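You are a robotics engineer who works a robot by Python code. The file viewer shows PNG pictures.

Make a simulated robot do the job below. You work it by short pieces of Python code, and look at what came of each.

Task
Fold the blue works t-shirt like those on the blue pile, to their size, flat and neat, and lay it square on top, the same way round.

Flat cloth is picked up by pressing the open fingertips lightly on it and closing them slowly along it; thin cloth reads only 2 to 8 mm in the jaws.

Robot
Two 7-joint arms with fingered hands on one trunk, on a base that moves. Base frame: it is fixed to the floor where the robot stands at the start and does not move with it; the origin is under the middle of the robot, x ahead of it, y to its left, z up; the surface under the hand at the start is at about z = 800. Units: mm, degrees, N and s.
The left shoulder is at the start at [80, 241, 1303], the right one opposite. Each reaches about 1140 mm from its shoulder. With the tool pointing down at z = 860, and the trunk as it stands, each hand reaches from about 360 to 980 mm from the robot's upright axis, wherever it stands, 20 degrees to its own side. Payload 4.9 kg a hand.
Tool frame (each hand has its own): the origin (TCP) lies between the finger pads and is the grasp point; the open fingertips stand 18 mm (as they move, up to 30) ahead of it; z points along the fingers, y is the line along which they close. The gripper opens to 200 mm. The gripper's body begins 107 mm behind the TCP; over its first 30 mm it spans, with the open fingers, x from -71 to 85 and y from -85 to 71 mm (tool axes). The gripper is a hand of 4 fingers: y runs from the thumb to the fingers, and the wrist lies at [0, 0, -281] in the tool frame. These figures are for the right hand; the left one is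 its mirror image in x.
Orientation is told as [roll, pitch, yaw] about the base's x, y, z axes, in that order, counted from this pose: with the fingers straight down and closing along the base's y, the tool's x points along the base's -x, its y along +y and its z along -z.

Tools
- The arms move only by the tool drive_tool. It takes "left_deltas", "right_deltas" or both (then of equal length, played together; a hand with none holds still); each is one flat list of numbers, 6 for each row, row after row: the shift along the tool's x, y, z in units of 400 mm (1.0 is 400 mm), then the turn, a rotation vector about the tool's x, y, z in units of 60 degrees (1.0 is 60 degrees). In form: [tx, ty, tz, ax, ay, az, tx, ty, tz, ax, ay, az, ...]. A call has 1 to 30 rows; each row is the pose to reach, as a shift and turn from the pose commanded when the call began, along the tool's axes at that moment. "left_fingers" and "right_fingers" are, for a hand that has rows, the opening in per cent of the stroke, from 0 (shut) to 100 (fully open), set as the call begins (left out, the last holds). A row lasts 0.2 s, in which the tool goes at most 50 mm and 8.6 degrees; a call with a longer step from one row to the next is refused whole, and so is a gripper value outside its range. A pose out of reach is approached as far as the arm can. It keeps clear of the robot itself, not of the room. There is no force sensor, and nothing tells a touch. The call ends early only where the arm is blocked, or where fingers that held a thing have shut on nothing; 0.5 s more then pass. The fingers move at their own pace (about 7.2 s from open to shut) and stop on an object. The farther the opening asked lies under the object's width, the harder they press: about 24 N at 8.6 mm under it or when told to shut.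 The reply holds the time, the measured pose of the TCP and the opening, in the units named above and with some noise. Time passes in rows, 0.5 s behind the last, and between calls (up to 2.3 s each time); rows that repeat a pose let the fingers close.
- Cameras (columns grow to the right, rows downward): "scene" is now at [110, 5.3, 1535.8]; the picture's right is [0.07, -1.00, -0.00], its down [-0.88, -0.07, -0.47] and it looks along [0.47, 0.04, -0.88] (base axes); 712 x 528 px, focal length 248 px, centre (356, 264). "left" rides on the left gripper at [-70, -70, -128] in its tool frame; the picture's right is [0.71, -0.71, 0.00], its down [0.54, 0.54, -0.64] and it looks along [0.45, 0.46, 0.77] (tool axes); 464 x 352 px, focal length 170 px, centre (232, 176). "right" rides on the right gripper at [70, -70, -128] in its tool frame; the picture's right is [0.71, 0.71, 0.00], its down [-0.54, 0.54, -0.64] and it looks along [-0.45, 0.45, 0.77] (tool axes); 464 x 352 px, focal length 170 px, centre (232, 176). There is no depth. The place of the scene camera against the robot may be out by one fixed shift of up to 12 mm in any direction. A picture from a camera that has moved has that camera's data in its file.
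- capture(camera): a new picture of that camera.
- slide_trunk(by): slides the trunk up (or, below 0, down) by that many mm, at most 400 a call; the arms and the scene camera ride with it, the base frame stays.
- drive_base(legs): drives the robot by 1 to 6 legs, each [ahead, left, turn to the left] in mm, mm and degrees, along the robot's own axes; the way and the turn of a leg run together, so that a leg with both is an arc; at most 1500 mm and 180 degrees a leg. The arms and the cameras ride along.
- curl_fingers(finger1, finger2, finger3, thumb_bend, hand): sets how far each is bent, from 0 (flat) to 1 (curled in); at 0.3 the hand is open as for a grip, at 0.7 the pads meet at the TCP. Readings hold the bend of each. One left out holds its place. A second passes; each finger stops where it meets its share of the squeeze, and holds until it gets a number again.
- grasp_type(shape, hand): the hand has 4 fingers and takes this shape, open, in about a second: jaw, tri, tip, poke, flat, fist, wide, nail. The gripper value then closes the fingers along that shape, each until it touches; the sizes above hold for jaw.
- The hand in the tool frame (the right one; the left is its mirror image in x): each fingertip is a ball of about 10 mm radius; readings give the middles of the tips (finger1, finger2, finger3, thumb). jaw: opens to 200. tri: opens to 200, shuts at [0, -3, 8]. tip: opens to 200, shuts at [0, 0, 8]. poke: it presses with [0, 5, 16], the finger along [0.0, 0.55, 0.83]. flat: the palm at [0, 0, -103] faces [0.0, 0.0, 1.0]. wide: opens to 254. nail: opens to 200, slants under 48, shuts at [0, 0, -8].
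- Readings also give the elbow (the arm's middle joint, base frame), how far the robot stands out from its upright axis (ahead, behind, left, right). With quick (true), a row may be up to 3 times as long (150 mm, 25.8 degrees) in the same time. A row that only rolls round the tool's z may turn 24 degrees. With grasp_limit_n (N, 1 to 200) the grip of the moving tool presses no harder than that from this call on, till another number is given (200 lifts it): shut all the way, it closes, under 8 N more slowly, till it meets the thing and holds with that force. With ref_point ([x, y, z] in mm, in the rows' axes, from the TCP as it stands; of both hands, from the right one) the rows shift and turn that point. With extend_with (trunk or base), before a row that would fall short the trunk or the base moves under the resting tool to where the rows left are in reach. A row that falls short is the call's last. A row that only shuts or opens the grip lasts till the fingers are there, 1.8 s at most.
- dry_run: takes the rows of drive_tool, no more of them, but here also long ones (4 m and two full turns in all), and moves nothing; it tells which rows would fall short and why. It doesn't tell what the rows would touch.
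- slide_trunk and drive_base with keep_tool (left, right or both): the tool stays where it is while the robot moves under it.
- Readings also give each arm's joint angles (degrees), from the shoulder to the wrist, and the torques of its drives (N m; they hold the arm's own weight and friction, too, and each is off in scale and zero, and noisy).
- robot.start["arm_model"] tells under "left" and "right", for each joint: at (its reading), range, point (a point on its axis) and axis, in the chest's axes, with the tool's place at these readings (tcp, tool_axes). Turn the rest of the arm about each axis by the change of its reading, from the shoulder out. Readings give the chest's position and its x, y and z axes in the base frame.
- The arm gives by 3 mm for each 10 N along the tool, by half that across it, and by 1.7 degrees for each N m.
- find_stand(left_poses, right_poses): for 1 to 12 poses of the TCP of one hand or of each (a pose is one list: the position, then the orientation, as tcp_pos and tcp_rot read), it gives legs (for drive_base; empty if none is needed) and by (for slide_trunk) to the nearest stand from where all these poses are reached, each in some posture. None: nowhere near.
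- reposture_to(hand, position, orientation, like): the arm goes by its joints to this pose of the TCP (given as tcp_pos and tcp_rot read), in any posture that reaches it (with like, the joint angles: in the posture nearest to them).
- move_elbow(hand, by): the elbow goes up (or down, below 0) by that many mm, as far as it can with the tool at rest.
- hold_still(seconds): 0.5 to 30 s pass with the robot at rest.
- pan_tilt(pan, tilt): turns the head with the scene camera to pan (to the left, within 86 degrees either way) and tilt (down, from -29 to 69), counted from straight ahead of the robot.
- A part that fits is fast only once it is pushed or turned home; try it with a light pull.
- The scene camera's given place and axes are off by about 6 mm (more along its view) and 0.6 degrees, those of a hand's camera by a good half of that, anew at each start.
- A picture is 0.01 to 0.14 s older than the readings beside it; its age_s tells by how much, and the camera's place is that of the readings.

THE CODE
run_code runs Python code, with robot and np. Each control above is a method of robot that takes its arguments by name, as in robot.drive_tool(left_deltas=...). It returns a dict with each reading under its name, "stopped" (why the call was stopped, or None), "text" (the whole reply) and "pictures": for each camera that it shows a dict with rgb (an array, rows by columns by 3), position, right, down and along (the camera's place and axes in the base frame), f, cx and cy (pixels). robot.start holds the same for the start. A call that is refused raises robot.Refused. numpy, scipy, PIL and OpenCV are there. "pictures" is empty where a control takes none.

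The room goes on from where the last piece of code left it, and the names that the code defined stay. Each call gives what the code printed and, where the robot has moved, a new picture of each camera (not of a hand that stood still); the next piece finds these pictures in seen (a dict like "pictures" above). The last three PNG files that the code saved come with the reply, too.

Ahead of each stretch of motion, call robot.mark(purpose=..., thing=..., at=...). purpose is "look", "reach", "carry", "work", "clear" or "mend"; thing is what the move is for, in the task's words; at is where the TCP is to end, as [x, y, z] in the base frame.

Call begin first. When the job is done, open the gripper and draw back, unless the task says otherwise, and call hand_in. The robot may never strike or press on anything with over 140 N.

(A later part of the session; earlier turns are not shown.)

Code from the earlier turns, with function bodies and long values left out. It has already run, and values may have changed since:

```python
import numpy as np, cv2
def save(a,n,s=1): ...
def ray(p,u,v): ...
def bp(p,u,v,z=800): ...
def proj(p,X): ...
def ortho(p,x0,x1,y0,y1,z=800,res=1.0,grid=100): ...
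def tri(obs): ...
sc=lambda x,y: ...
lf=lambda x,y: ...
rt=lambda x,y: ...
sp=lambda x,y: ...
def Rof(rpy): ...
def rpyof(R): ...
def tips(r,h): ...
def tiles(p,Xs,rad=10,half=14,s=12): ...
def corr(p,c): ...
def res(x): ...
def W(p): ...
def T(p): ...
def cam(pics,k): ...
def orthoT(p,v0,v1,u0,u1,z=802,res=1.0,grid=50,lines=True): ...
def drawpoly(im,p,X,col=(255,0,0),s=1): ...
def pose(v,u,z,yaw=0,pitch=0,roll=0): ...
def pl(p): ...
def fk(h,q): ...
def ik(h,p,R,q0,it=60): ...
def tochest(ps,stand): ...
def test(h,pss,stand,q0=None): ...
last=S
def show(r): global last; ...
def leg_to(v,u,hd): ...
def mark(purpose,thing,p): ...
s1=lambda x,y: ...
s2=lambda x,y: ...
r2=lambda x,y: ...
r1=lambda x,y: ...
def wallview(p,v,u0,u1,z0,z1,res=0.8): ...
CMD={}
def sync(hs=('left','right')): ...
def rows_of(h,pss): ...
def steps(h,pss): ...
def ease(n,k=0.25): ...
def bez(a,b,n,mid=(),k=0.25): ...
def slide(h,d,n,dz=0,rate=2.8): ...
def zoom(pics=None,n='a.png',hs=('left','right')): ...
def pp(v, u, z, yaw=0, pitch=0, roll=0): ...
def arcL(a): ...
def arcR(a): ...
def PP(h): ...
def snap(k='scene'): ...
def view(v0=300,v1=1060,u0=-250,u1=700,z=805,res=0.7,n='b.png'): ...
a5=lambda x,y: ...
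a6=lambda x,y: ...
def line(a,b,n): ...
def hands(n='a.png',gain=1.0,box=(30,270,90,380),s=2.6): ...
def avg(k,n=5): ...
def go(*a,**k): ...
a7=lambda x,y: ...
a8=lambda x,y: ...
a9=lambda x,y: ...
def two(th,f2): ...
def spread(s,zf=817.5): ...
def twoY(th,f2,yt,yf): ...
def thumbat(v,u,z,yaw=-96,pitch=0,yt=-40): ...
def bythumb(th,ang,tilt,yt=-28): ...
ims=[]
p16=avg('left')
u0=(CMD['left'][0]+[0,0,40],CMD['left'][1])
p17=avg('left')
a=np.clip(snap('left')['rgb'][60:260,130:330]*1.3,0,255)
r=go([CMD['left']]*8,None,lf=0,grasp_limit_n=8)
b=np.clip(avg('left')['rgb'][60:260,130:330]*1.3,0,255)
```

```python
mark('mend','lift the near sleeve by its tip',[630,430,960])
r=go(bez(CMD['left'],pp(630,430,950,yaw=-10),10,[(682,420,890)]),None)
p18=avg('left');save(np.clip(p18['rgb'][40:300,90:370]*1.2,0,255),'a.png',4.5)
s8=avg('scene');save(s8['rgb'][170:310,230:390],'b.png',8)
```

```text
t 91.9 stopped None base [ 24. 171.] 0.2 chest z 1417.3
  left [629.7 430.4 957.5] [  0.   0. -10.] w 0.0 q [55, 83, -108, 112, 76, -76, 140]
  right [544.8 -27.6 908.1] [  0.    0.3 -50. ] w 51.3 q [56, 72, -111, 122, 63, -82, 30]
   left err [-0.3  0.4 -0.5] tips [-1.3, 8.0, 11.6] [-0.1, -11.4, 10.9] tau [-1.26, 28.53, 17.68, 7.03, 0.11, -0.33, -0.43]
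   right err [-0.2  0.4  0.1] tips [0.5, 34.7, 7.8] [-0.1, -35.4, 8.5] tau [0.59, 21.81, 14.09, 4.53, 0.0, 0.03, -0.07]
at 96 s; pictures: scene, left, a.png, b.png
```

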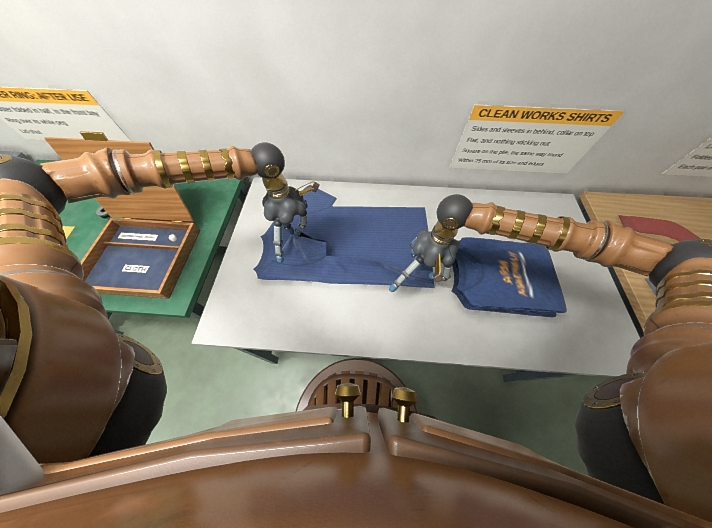

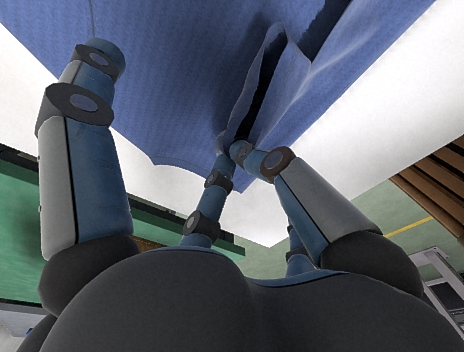

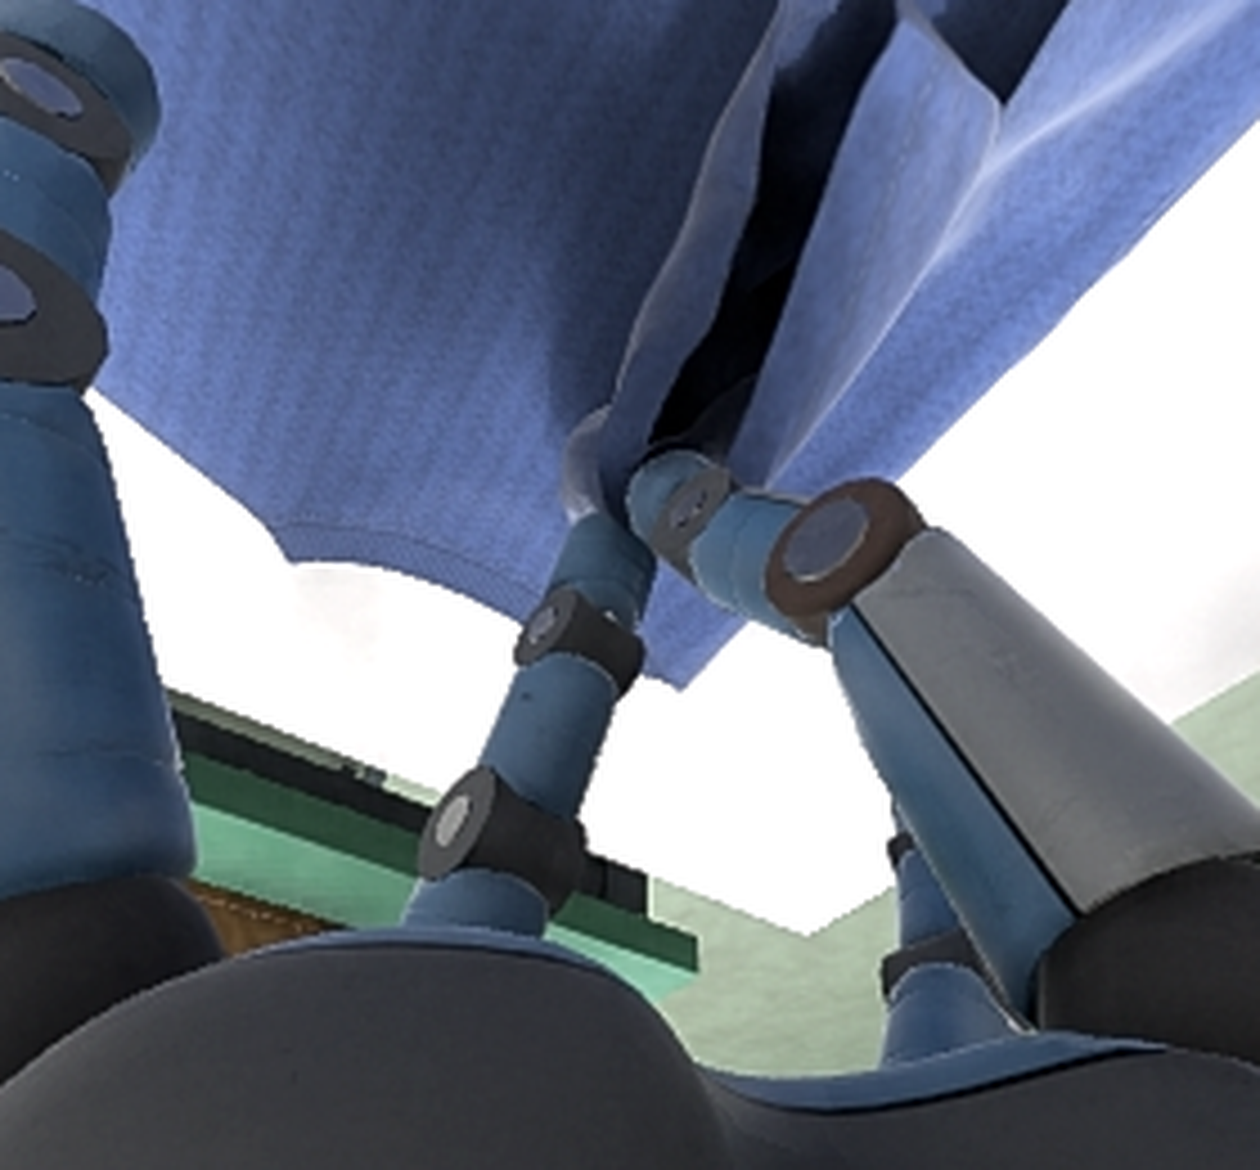

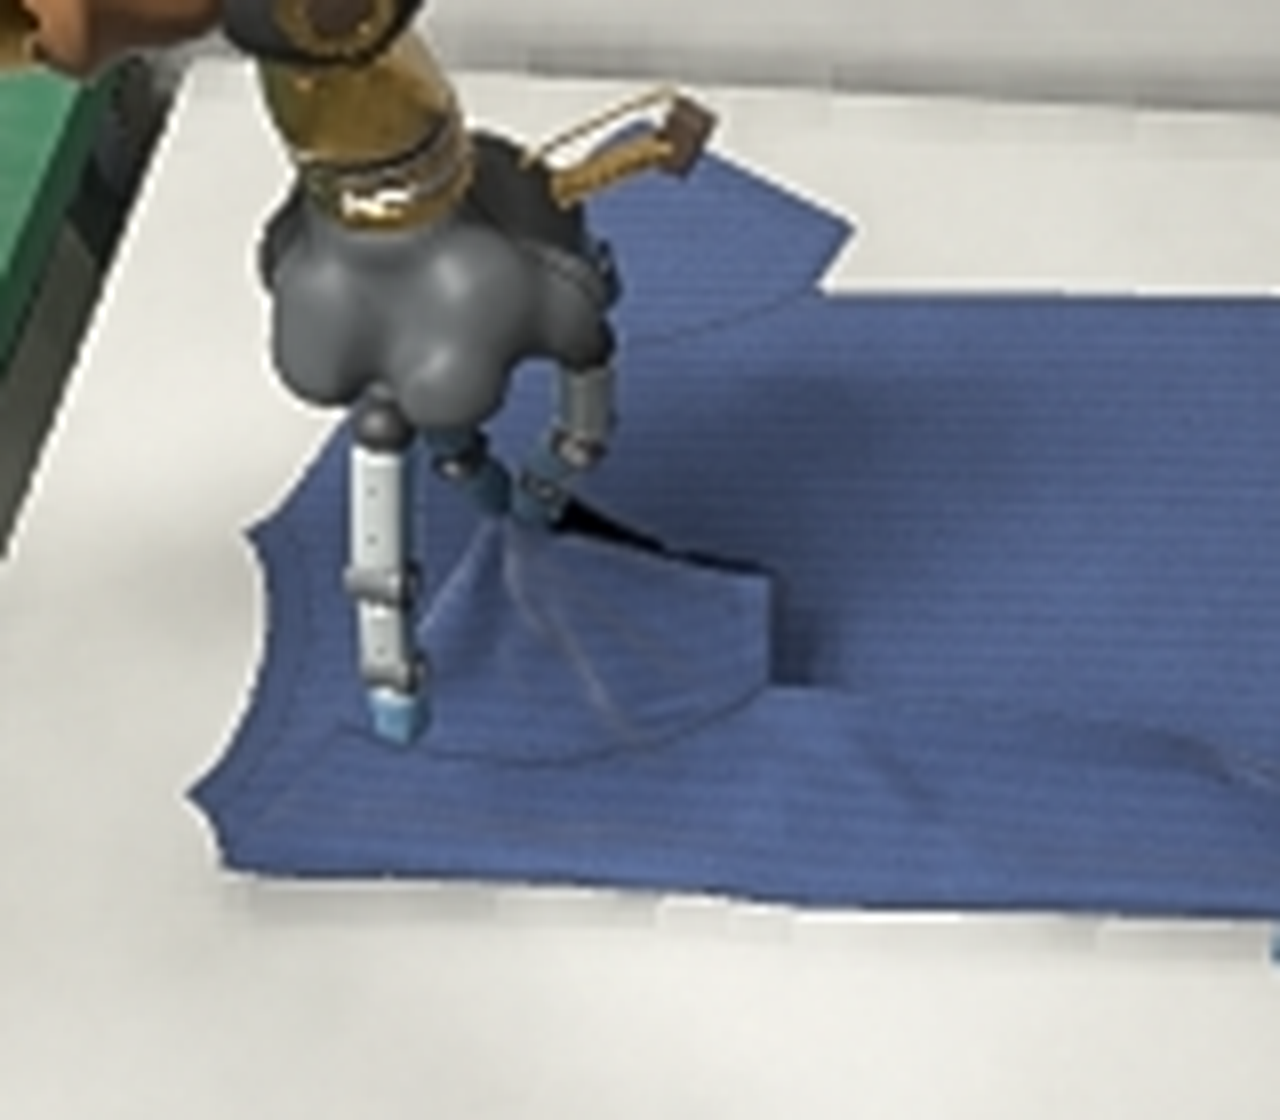

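```python
mark('mend','hold the near fold down',[522,305,822])
r=show(robot.curl_fingers(finger1=0.3,finger2=0.1,finger3=0.0,thumb_bend=0.1,hand='right'))
def f1at(v,u,z,yaw=-95,roll=3):
    p,R=pose(v,u,z,yaw,0,roll);return p-R@[109.5,0,8],R
pR=f1at(524,412,840)
for nm,x in dict(f1=[109.5,0,8],f2=[0,135,-5],f3=[-146,0,-13],th=[0,-135,-5],wrist=[0,0,-281],cam=[70,-70,-128]).items():print(nm,T(pR[0]+pR[1]@x).round())
Rr=bez(CMD['right'],pR,14,[(510,200,910)])
go(None,Rr,dry=True)
print(T(tips(r,'left')).round())
```

```text
t 97.3 stopped None base [ 24. 171.] 0.2 chest z 1417.3
  left [629.7 430.5 957.9] [ -0.    0.1 -10. ] w 0.0 q [55, 83, -108, 112, 76, -76, 140]
  right [544.7 -27.6 908.1] [  0.    0.3 -50. ] w 143.4 q [56, 72, -111, 122, 63, -82, 30]
f1 [524. 412. 840.]
f2 [649. 291. 847.]
f3 [502. 157. 848.]
th [380. 314. 848.]
wrist [ 514.  288. 1123.]
cam [451. 372. 974.]
[(np.float64(30.7), np.float64(4.0))]
every row is in reach
right fingertips at the last pose, as now bent (base frame): [[643.0, 187.0, 841.0], [668.0, 46.0, 830.0], [526.0, -40.0, 846.0], [484.0, 141.0, 843.0]]
[[744. 410. 952.]
 [632. 438. 946.]
 [515. 450. 952.]
 [628. 419. 947.]]
at 98 s; pictures: scene, right
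```

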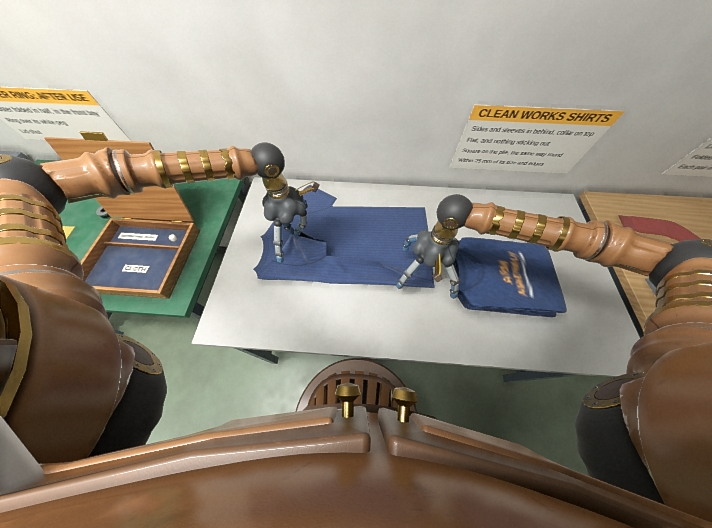

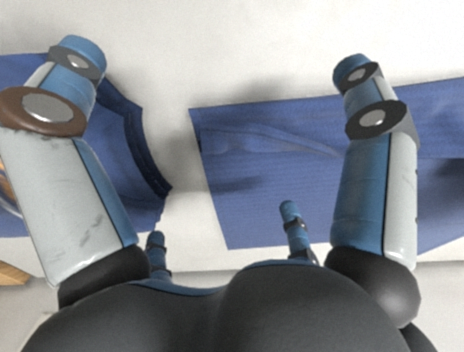

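```python
pR=f1at(523,412,812.5,roll=1)
Rr=bez(CMD['right'],pR,17,[(505,200,930),(505,305,900)])
r=go(None,Rr)
print(T(tips(r,'right')).round(1))
p=avg('right');save(np.clip(p['rgb']*1.1,0,255),'a.png',3)
s8=avg('scene');save(s8['rgb'][170:310,230:390],'b.png',8)
```

```text
t 104.3 stopped None base [ 24. 171.] 0.2 chest z 1417.9
  left [629.8 431.  957.7] [ -0.1   0.  -10. ] w 0.0 q [55, 83, -108, 112, 76, -76, 140]
  right [513.4 303.4 819.1] [  0.2   1.1 -95. ] w 163.2 q [14, 51, -97, 98, 50, -88, 91]
   left err [-0.2  1.  -0.3] tips [-1.3, 8.0, 11.6] [-0.1, -11.4, 10.9] tau [-1.57, 27.38, 17.34, 5.71, -0.04, -0.19, -0.43]
   right err [-0.1  0.6  0.5] tips [0.4, 139.2, -8.6] [0.2, -139.0, -9.9] tau [0.81, 21.23, 12.81, 6.59, 0.1, 0.09, -0.02]
[[522.5 413.  812.7]
 [652.  291.6 828.2]
 [500.7 162.9 826.3]
 [374.8 315.4 828.5]]
at 108 s; pictures: scene, right, a.png, b.png
```

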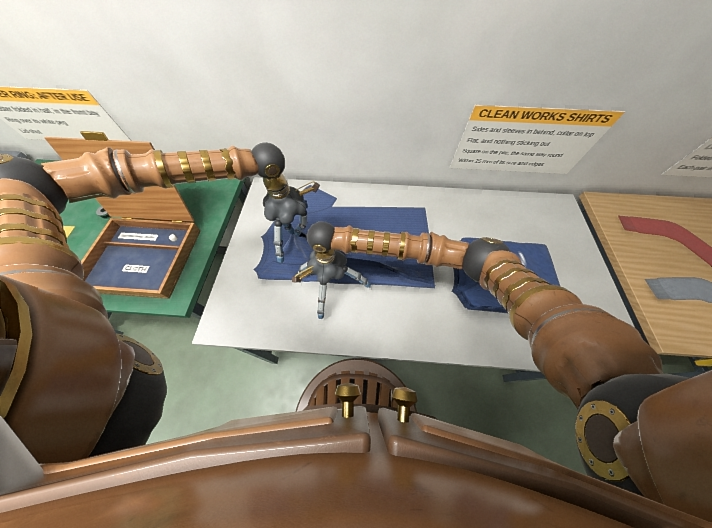

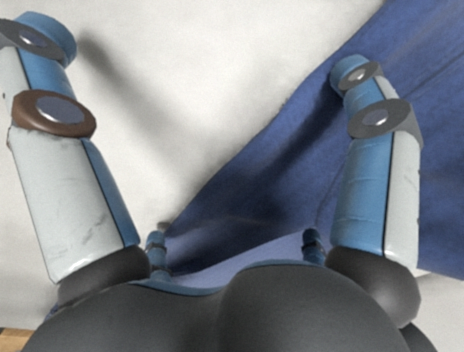

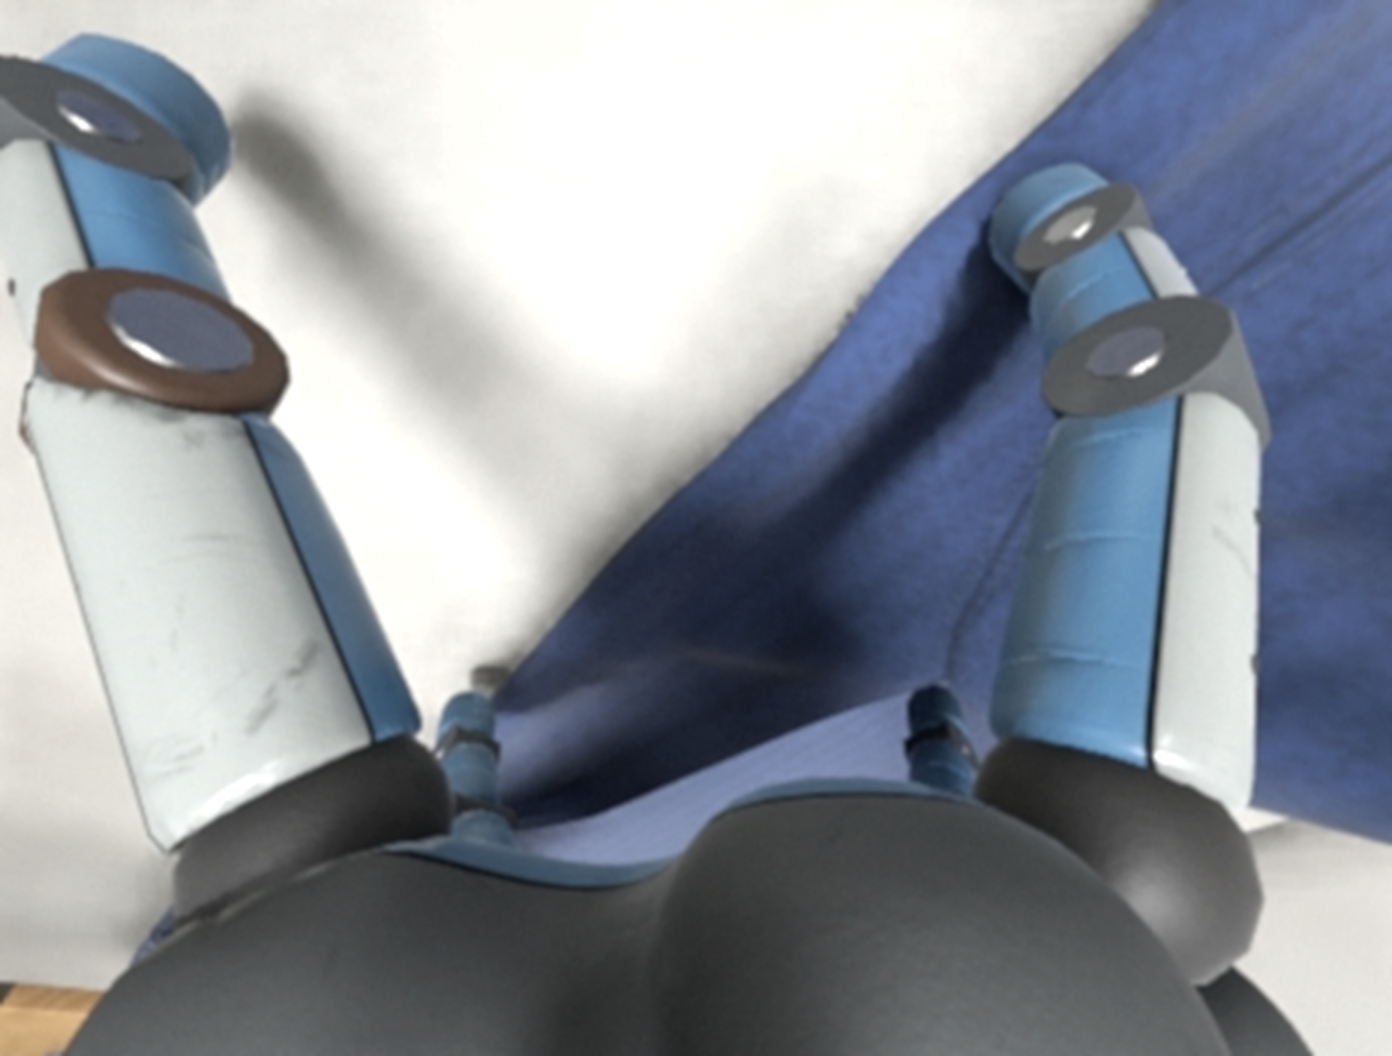

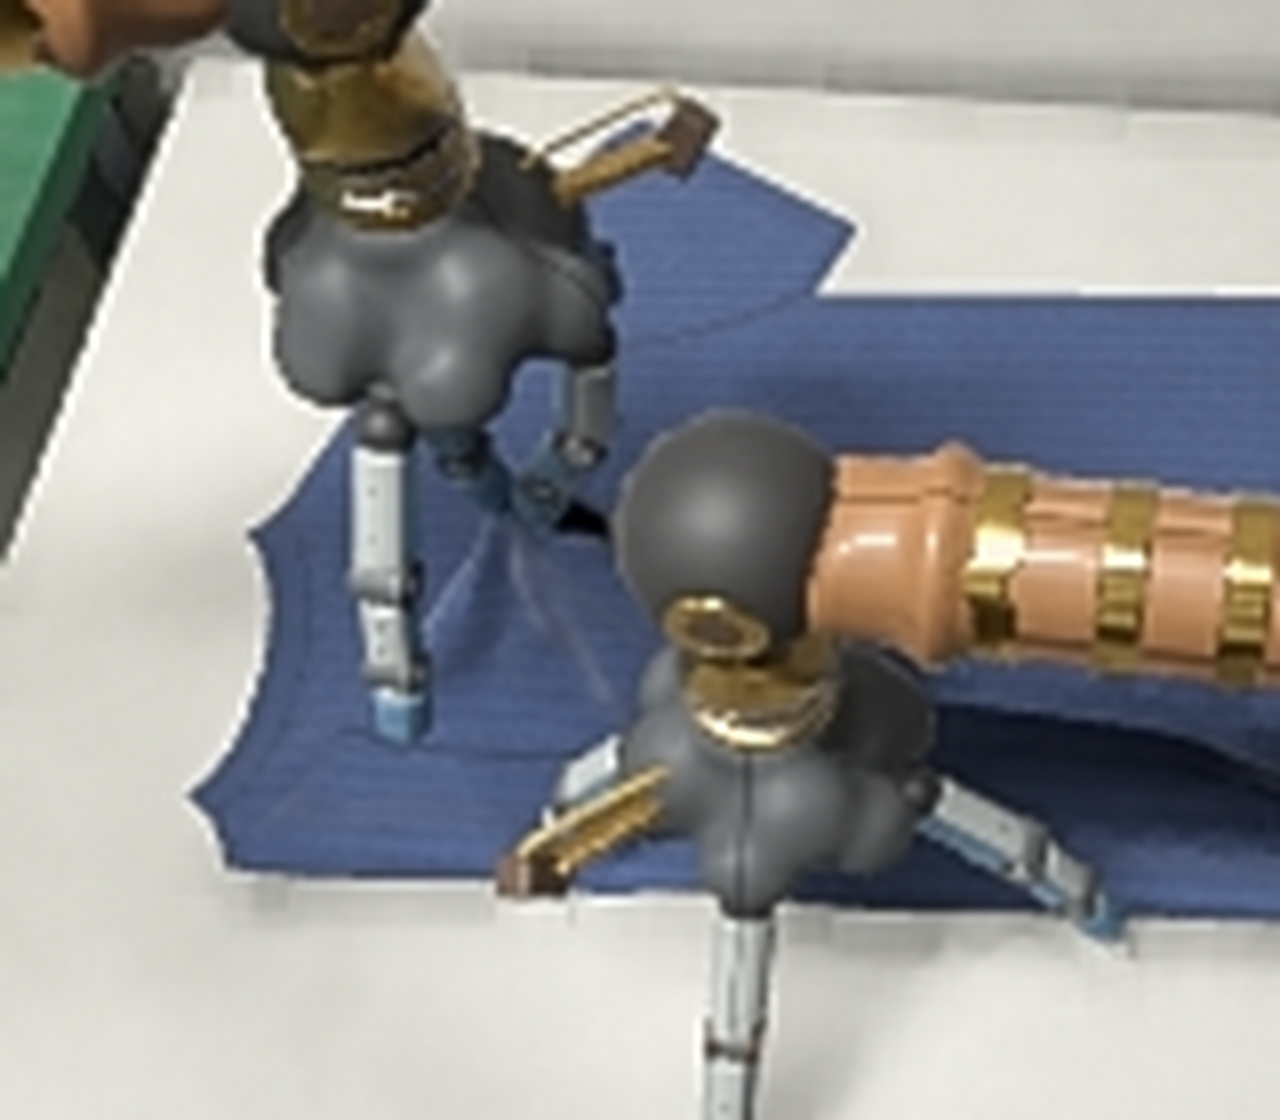

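```python
mark('mend','ease the sleeve tip out of its snag',[646,432,978])
pR2=f1at(523,412,810.5,roll=1)
r=go([CMD['left']]*2+bez(CMD['left'],pp(646,432,970,yaw=-10),6),line(CMD['right'],pR2,2)+[pR2]*6)
p19=avg('left',3);save(np.clip(p19['rgb'][0:260,110:370]*1.2,0,255),'a.png',4.5)
s8=avg('scene',3);save(s8['rgb'][170:310,230:390],'b.png',8)
```

```text
t 111.3 stopped None base [ 24. 171.] 0.2 chest z 1417.9
  left [645.3 432.4 978.2] [ -0.1   0.  -10. ] w 0.0 q [55, 84, -106, 111, 79, -77, 138]
  right [513.5 303.9 817.7] [  0.1   1.5 -95. ] w 163.3 q [14, 50, -97, 98, 50, -88, 91]
   left err [-0.7  0.4  0.2] tips [-1.3, 8.0, 11.6] [-0.1, -11.4, 10.9] tau [-1.03, 28.94, 17.37, 5.6, -0.13, -0.18, -0.42]
   right err [0.  1.1 1.1] tips [0.4, 139.2, -8.6] [0.2, -139.0, -9.9] tau [0.17, 21.3, 12.38, 5.35, 0.03, -0.07, -0.02]
at 114 s; pictures: scene, left, a.png, b.png
```

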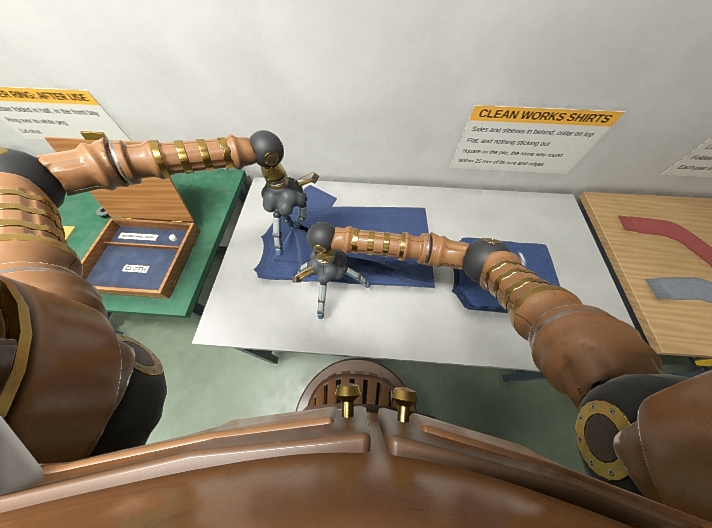

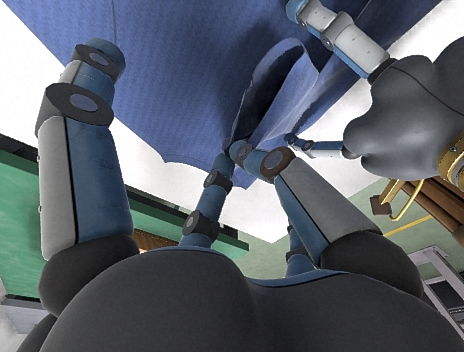

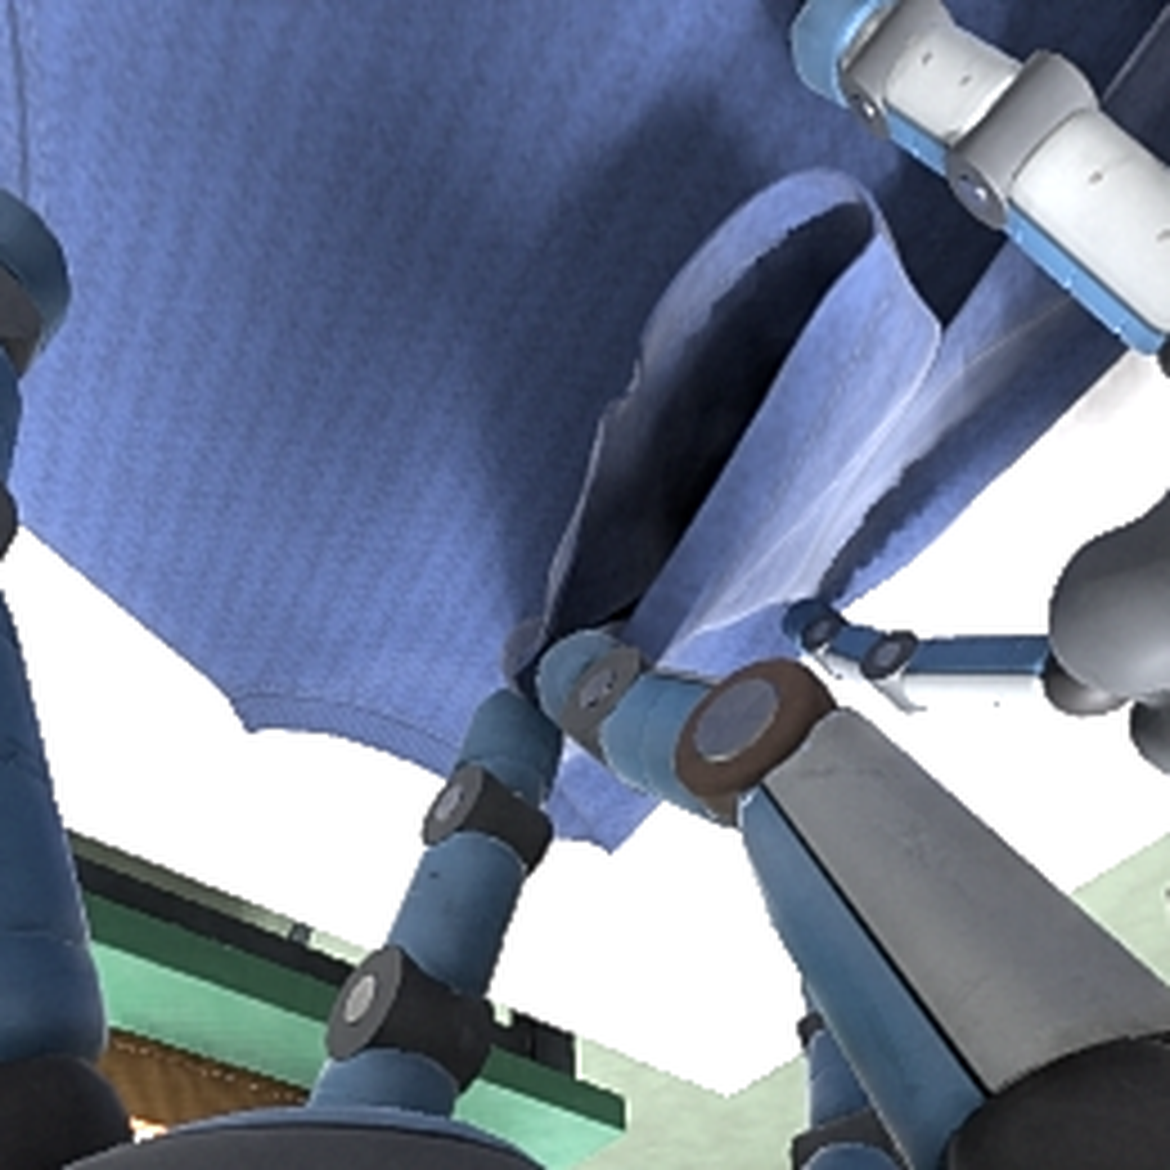

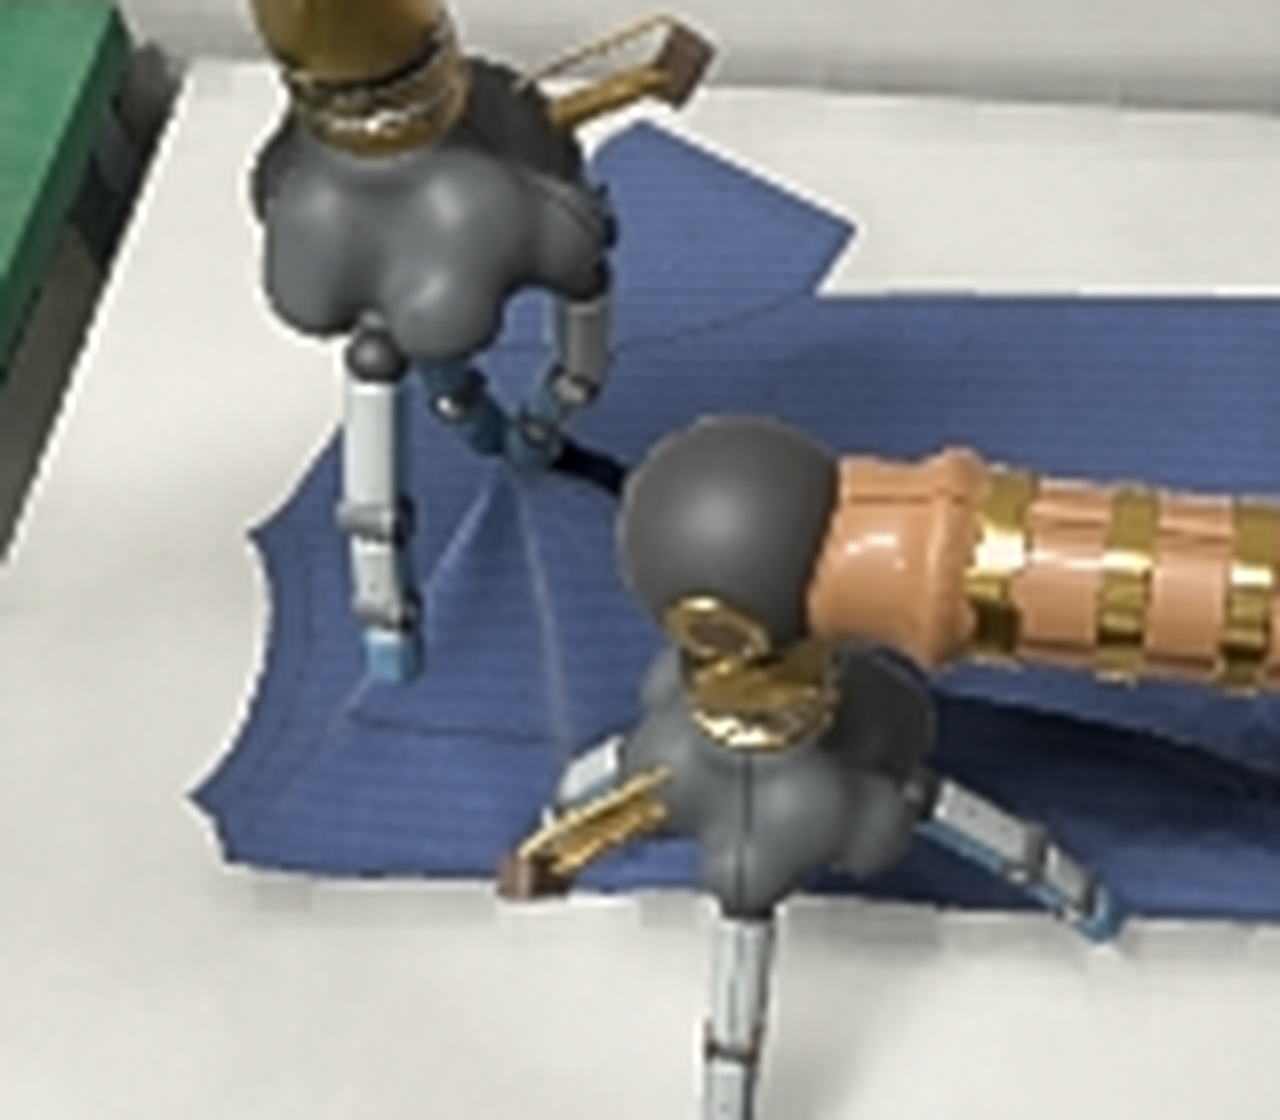

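```python
A_=W([523,412,805]);B_=tips(last,'left')[[1,3]].mean(0);print(np.linalg.norm(A_-B_))
for t in np.linspace(0,1,11): print(round(t,1),((proj(s8,A_+(B_-A_)*t)-[230,170])*8).round(),((proj(p19,A_+(B_-A_)*t)-[110,0])*4.5).round())
p=avg('right',3);save(np.clip(p['rgb'][0:260,230:464]*1.5,0,255),'a.png',4.5)
save(np.clip(p19['rgb'][90:200,190:310]*1.3,0,255),'b.png',10)
```

```text
204.0497164012781
0.0 [576. 862.] [811. 605.]
0.1 [570. 823.] [798. 611.]
0.2 [564. 784.] [782. 617.]
0.3 [557. 743.] [765. 624.]
0.4 [551. 703.] [746. 632.]
0.5 [545. 661.] [724. 641.]
0.6 [538. 619.] [699. 651.]
0.7 [531. 575.] [671. 663.]
0.8 [524. 531.] [638. 676.]
0.9 [517. 487.] [599. 692.]
1.0 [510. 441.] [553. 712.]
at 117 s; pictures: a.png, b.png
```

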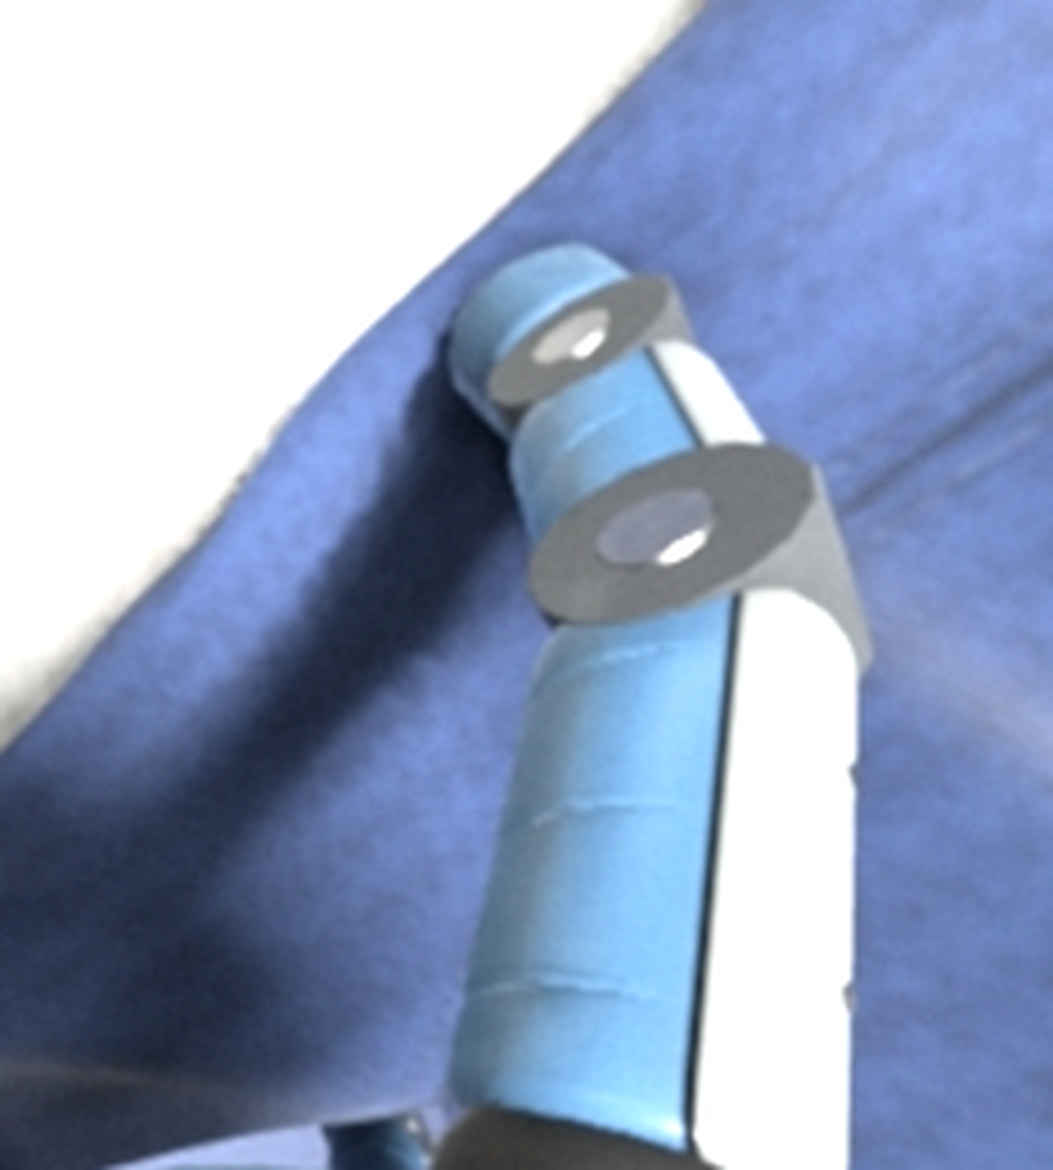

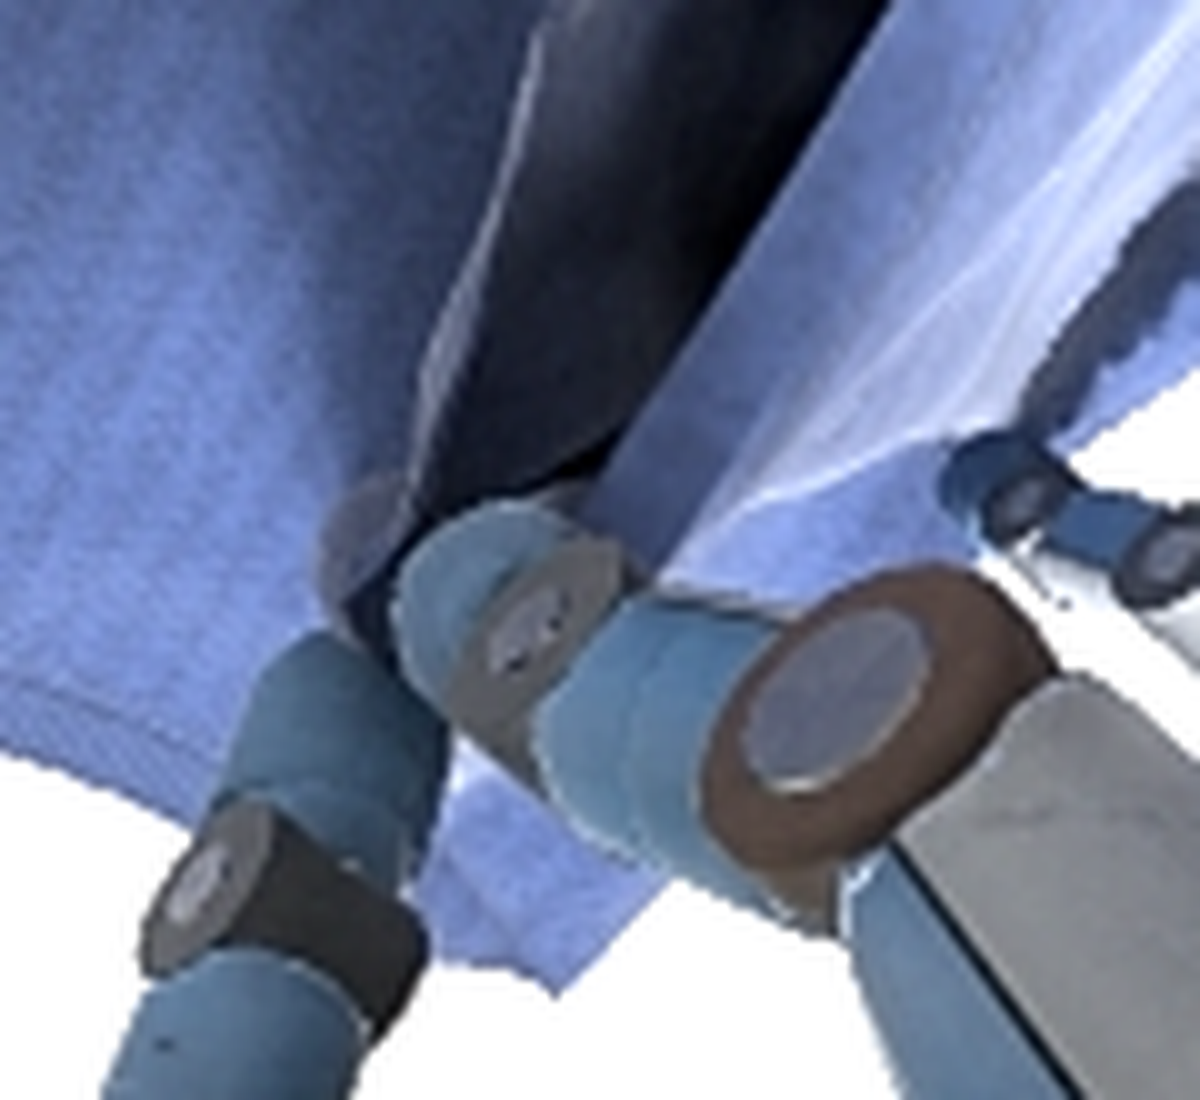

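```python
r=go(bez(CMD['left'],pp(659,434,986,yaw=-10),5),None)
p20=avg('left',3);save(np.clip(p20['rgb'][40:240,150:350]*1.2,0,255),'a.png',6)
s8=avg('scene',3);save(s8['rgb'][170:310,230:390],'b.png',8)
A_=W([523,412,805]);B_=tips(last,'left')[[1,3]].mean(0);print(np.linalg.norm(A_-B_))
for t in (0.2,0.3,0.4,0.9,1): print(round(t,1),((proj(s8,A_+(B_-A_)*t)-[230,170])*8).round())
```

```text
t 121.1 stopped None base [ 24. 171.] 0.2 chest z 1416.7
  left [657.9 433.7 993.9] [ -0.1   0.1 -10. ] w 0.0 q [54, 86, -105, 109, 81, -77, 137]
  right [513.8 304.  817.7] [  0.1   1.5 -95. ] w 163.9 q [14, 50, -96, 98, 50, -88, 91]
   left err [-1.1 -0.3 -0.1] tips [-2.3, 8.1, 12.0] [0.3, -9.7, 10.5] tau [-1.53, 29.96, 17.96, 5.51, -0.22, -0.17, -0.32]
   right err [0.3 1.2 1.1] tips [0.4, 139.2, -8.6] [0.2, -139.0, -9.9] tau [0.45, 21.12, 12.76, 5.6, -0.01, -0.04, 0.02]
224.49977978840423
0.2 [562. 774.]
0.3 [555. 730.]
0.4 [548. 685.]
0.9 [510. 443.]
1 [502. 392.]
at 124 s; pictures: scene, left, a.png, b.png
```

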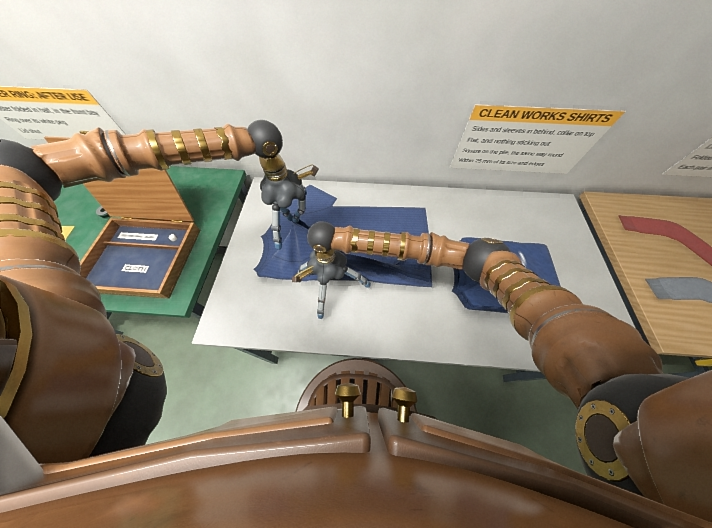

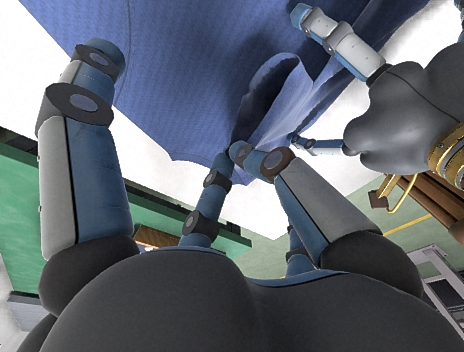

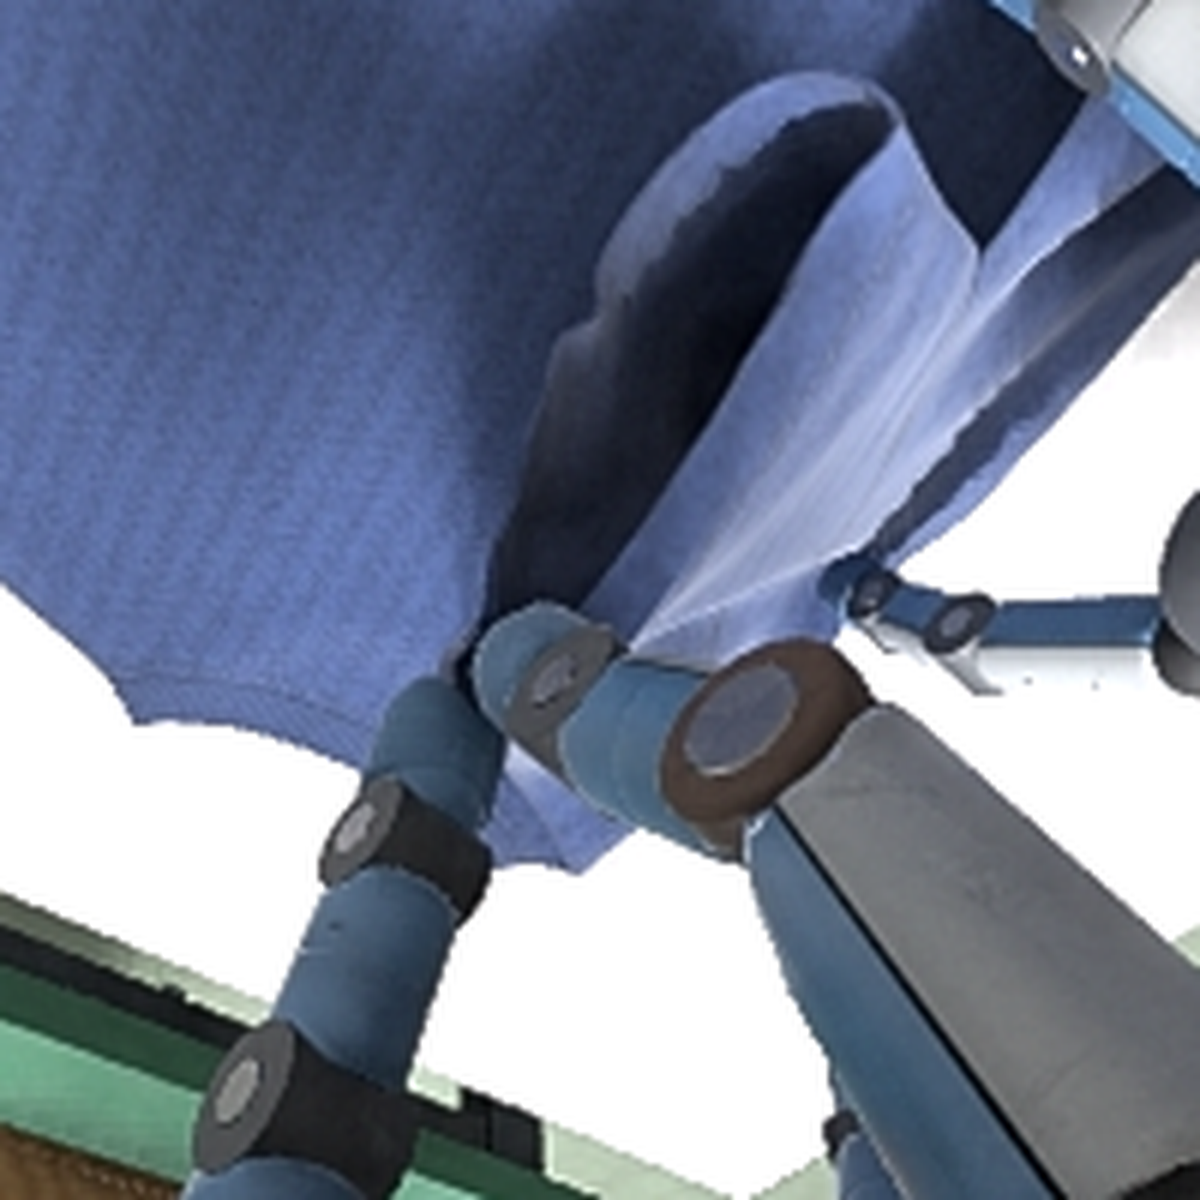

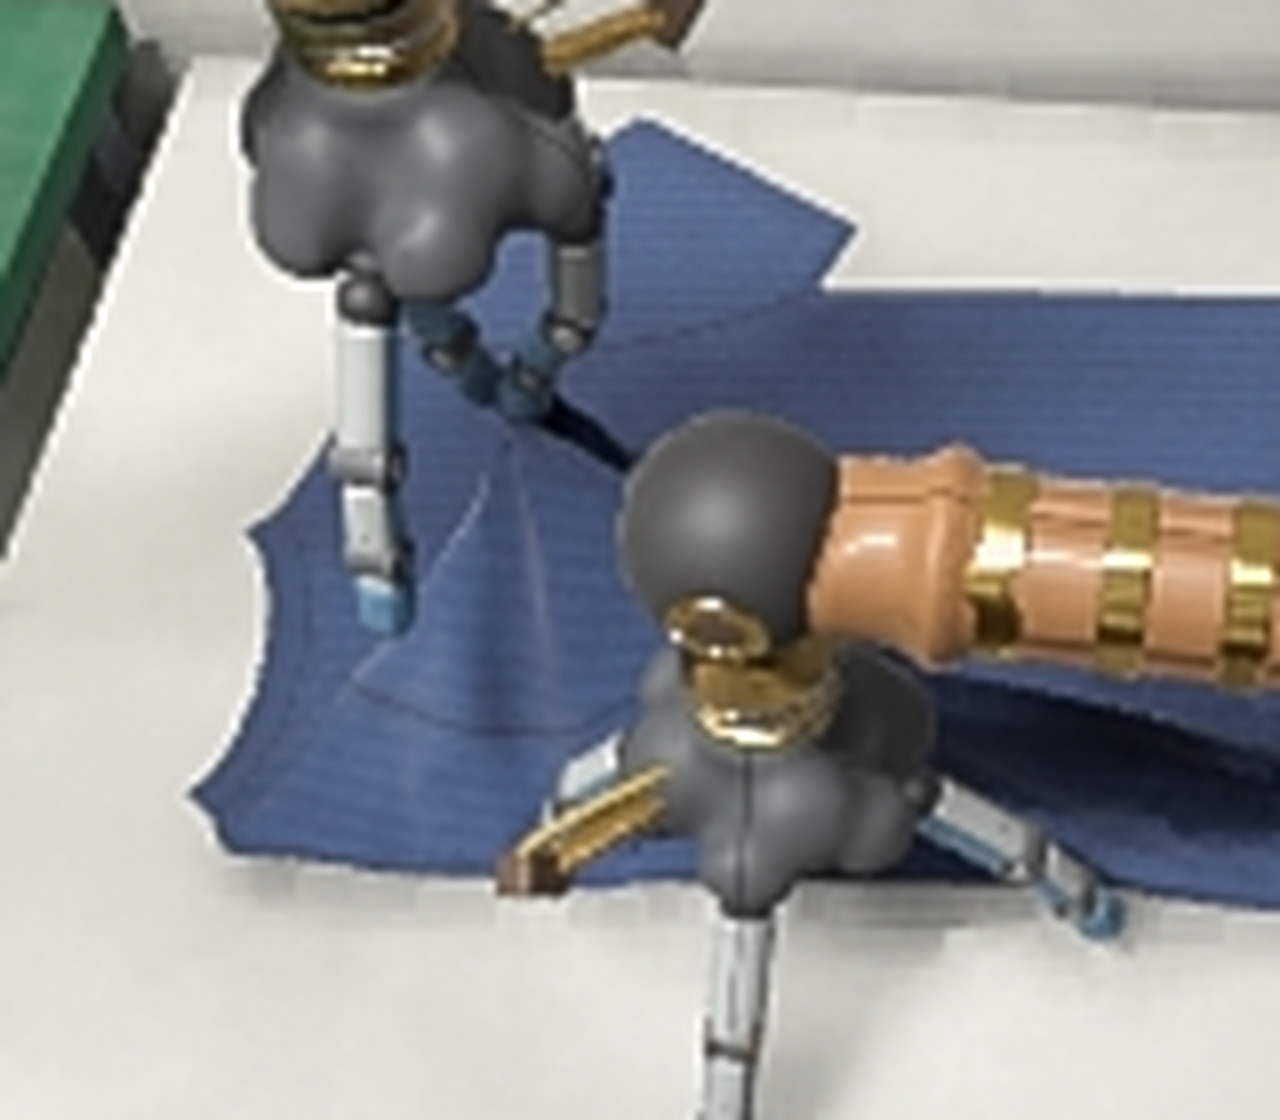

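```python
mark('mend','lay the near sleeve anew',[698,444,834])
upR=(CMD['right'][0]+W([-5,-25,70]),CMD['right'][1])
r=go(bez(CMD['left'],pp(640,436,978,yaw=-10),5),bez(CMD['right'],upR,5,[(513,303,870)]))
Rr=bez(CMD['right'],pp(545,-20,870,yaw=-5),16,[(510,100,910)])
L=[CMD['left']]*4+bez(CMD['left'],pp(468,436,1003,yaw=-5),12,[(560,436,1015)])
r=go(L,Rr,rf=60)
s8=avg('scene',3);save(orthoT(s8,400,1050,-250,700,z=806,res=0.7),'b.png')
```

```text
t 125.7 stopped None base [ 24. 171.] 0.2 chest z 1416.9
  left [639.5 436.3 986.4] [ -0.1   0.  -10. ] w 0.0 q [56, 85, -106, 112, 79, -77, 138]
  right [508.7 279.  886.9] [  0.1   1.  -95. ] w 163.3 q [18, 54, -95, 107, 54, -95, 94]
   left err [-0.5  0.3  0.4] tips [-2.3, 8.1, 12.0] [0.3, -9.7, 10.5] tau [-0.93, 28.29, 17.1, 5.68, -0.11, -0.24, -0.32]
   right err [0.3 1.2 0.3] tips [0.4, 139.2, -8.6] [0.2, -139.0, -9.9] tau [0.17, 22.87, 13.83, 5.81, 0.17, 0.11, -0.03]
t 129.6 stopped None base [ 24. 171.] 0.2 chest z 1417.9
  left [ 467.3  435.6 1011.4] [-0.1  0.3 -5.3] w 0.0 q [68, 87, -110, 139, 73, -80, 158]
  right [545.4 -19.8 878.2] [ 0.1  0.3 -5.1] w 60.1 q [51, 78, -119, 119, 65, -72, -10]
   left err [-0.7 -0.4  0.4] tips [-2.1, 7.8, 12.2] [0.3, -9.7, 10.5] tau [-0.99, 22.8, 14.44, 6.8, 0.13, -0.2, -0.48]
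   right err [0.4 0.2 0.2] tips [-0.7, 39.2, 8.5] [-0.3, -40.5, 7.9] tau [0.02, 24.15, 14.67, 3.92, -0.1, 0.01, 0.03]
at 131 s; pictures: scene, right, left, b.png
```

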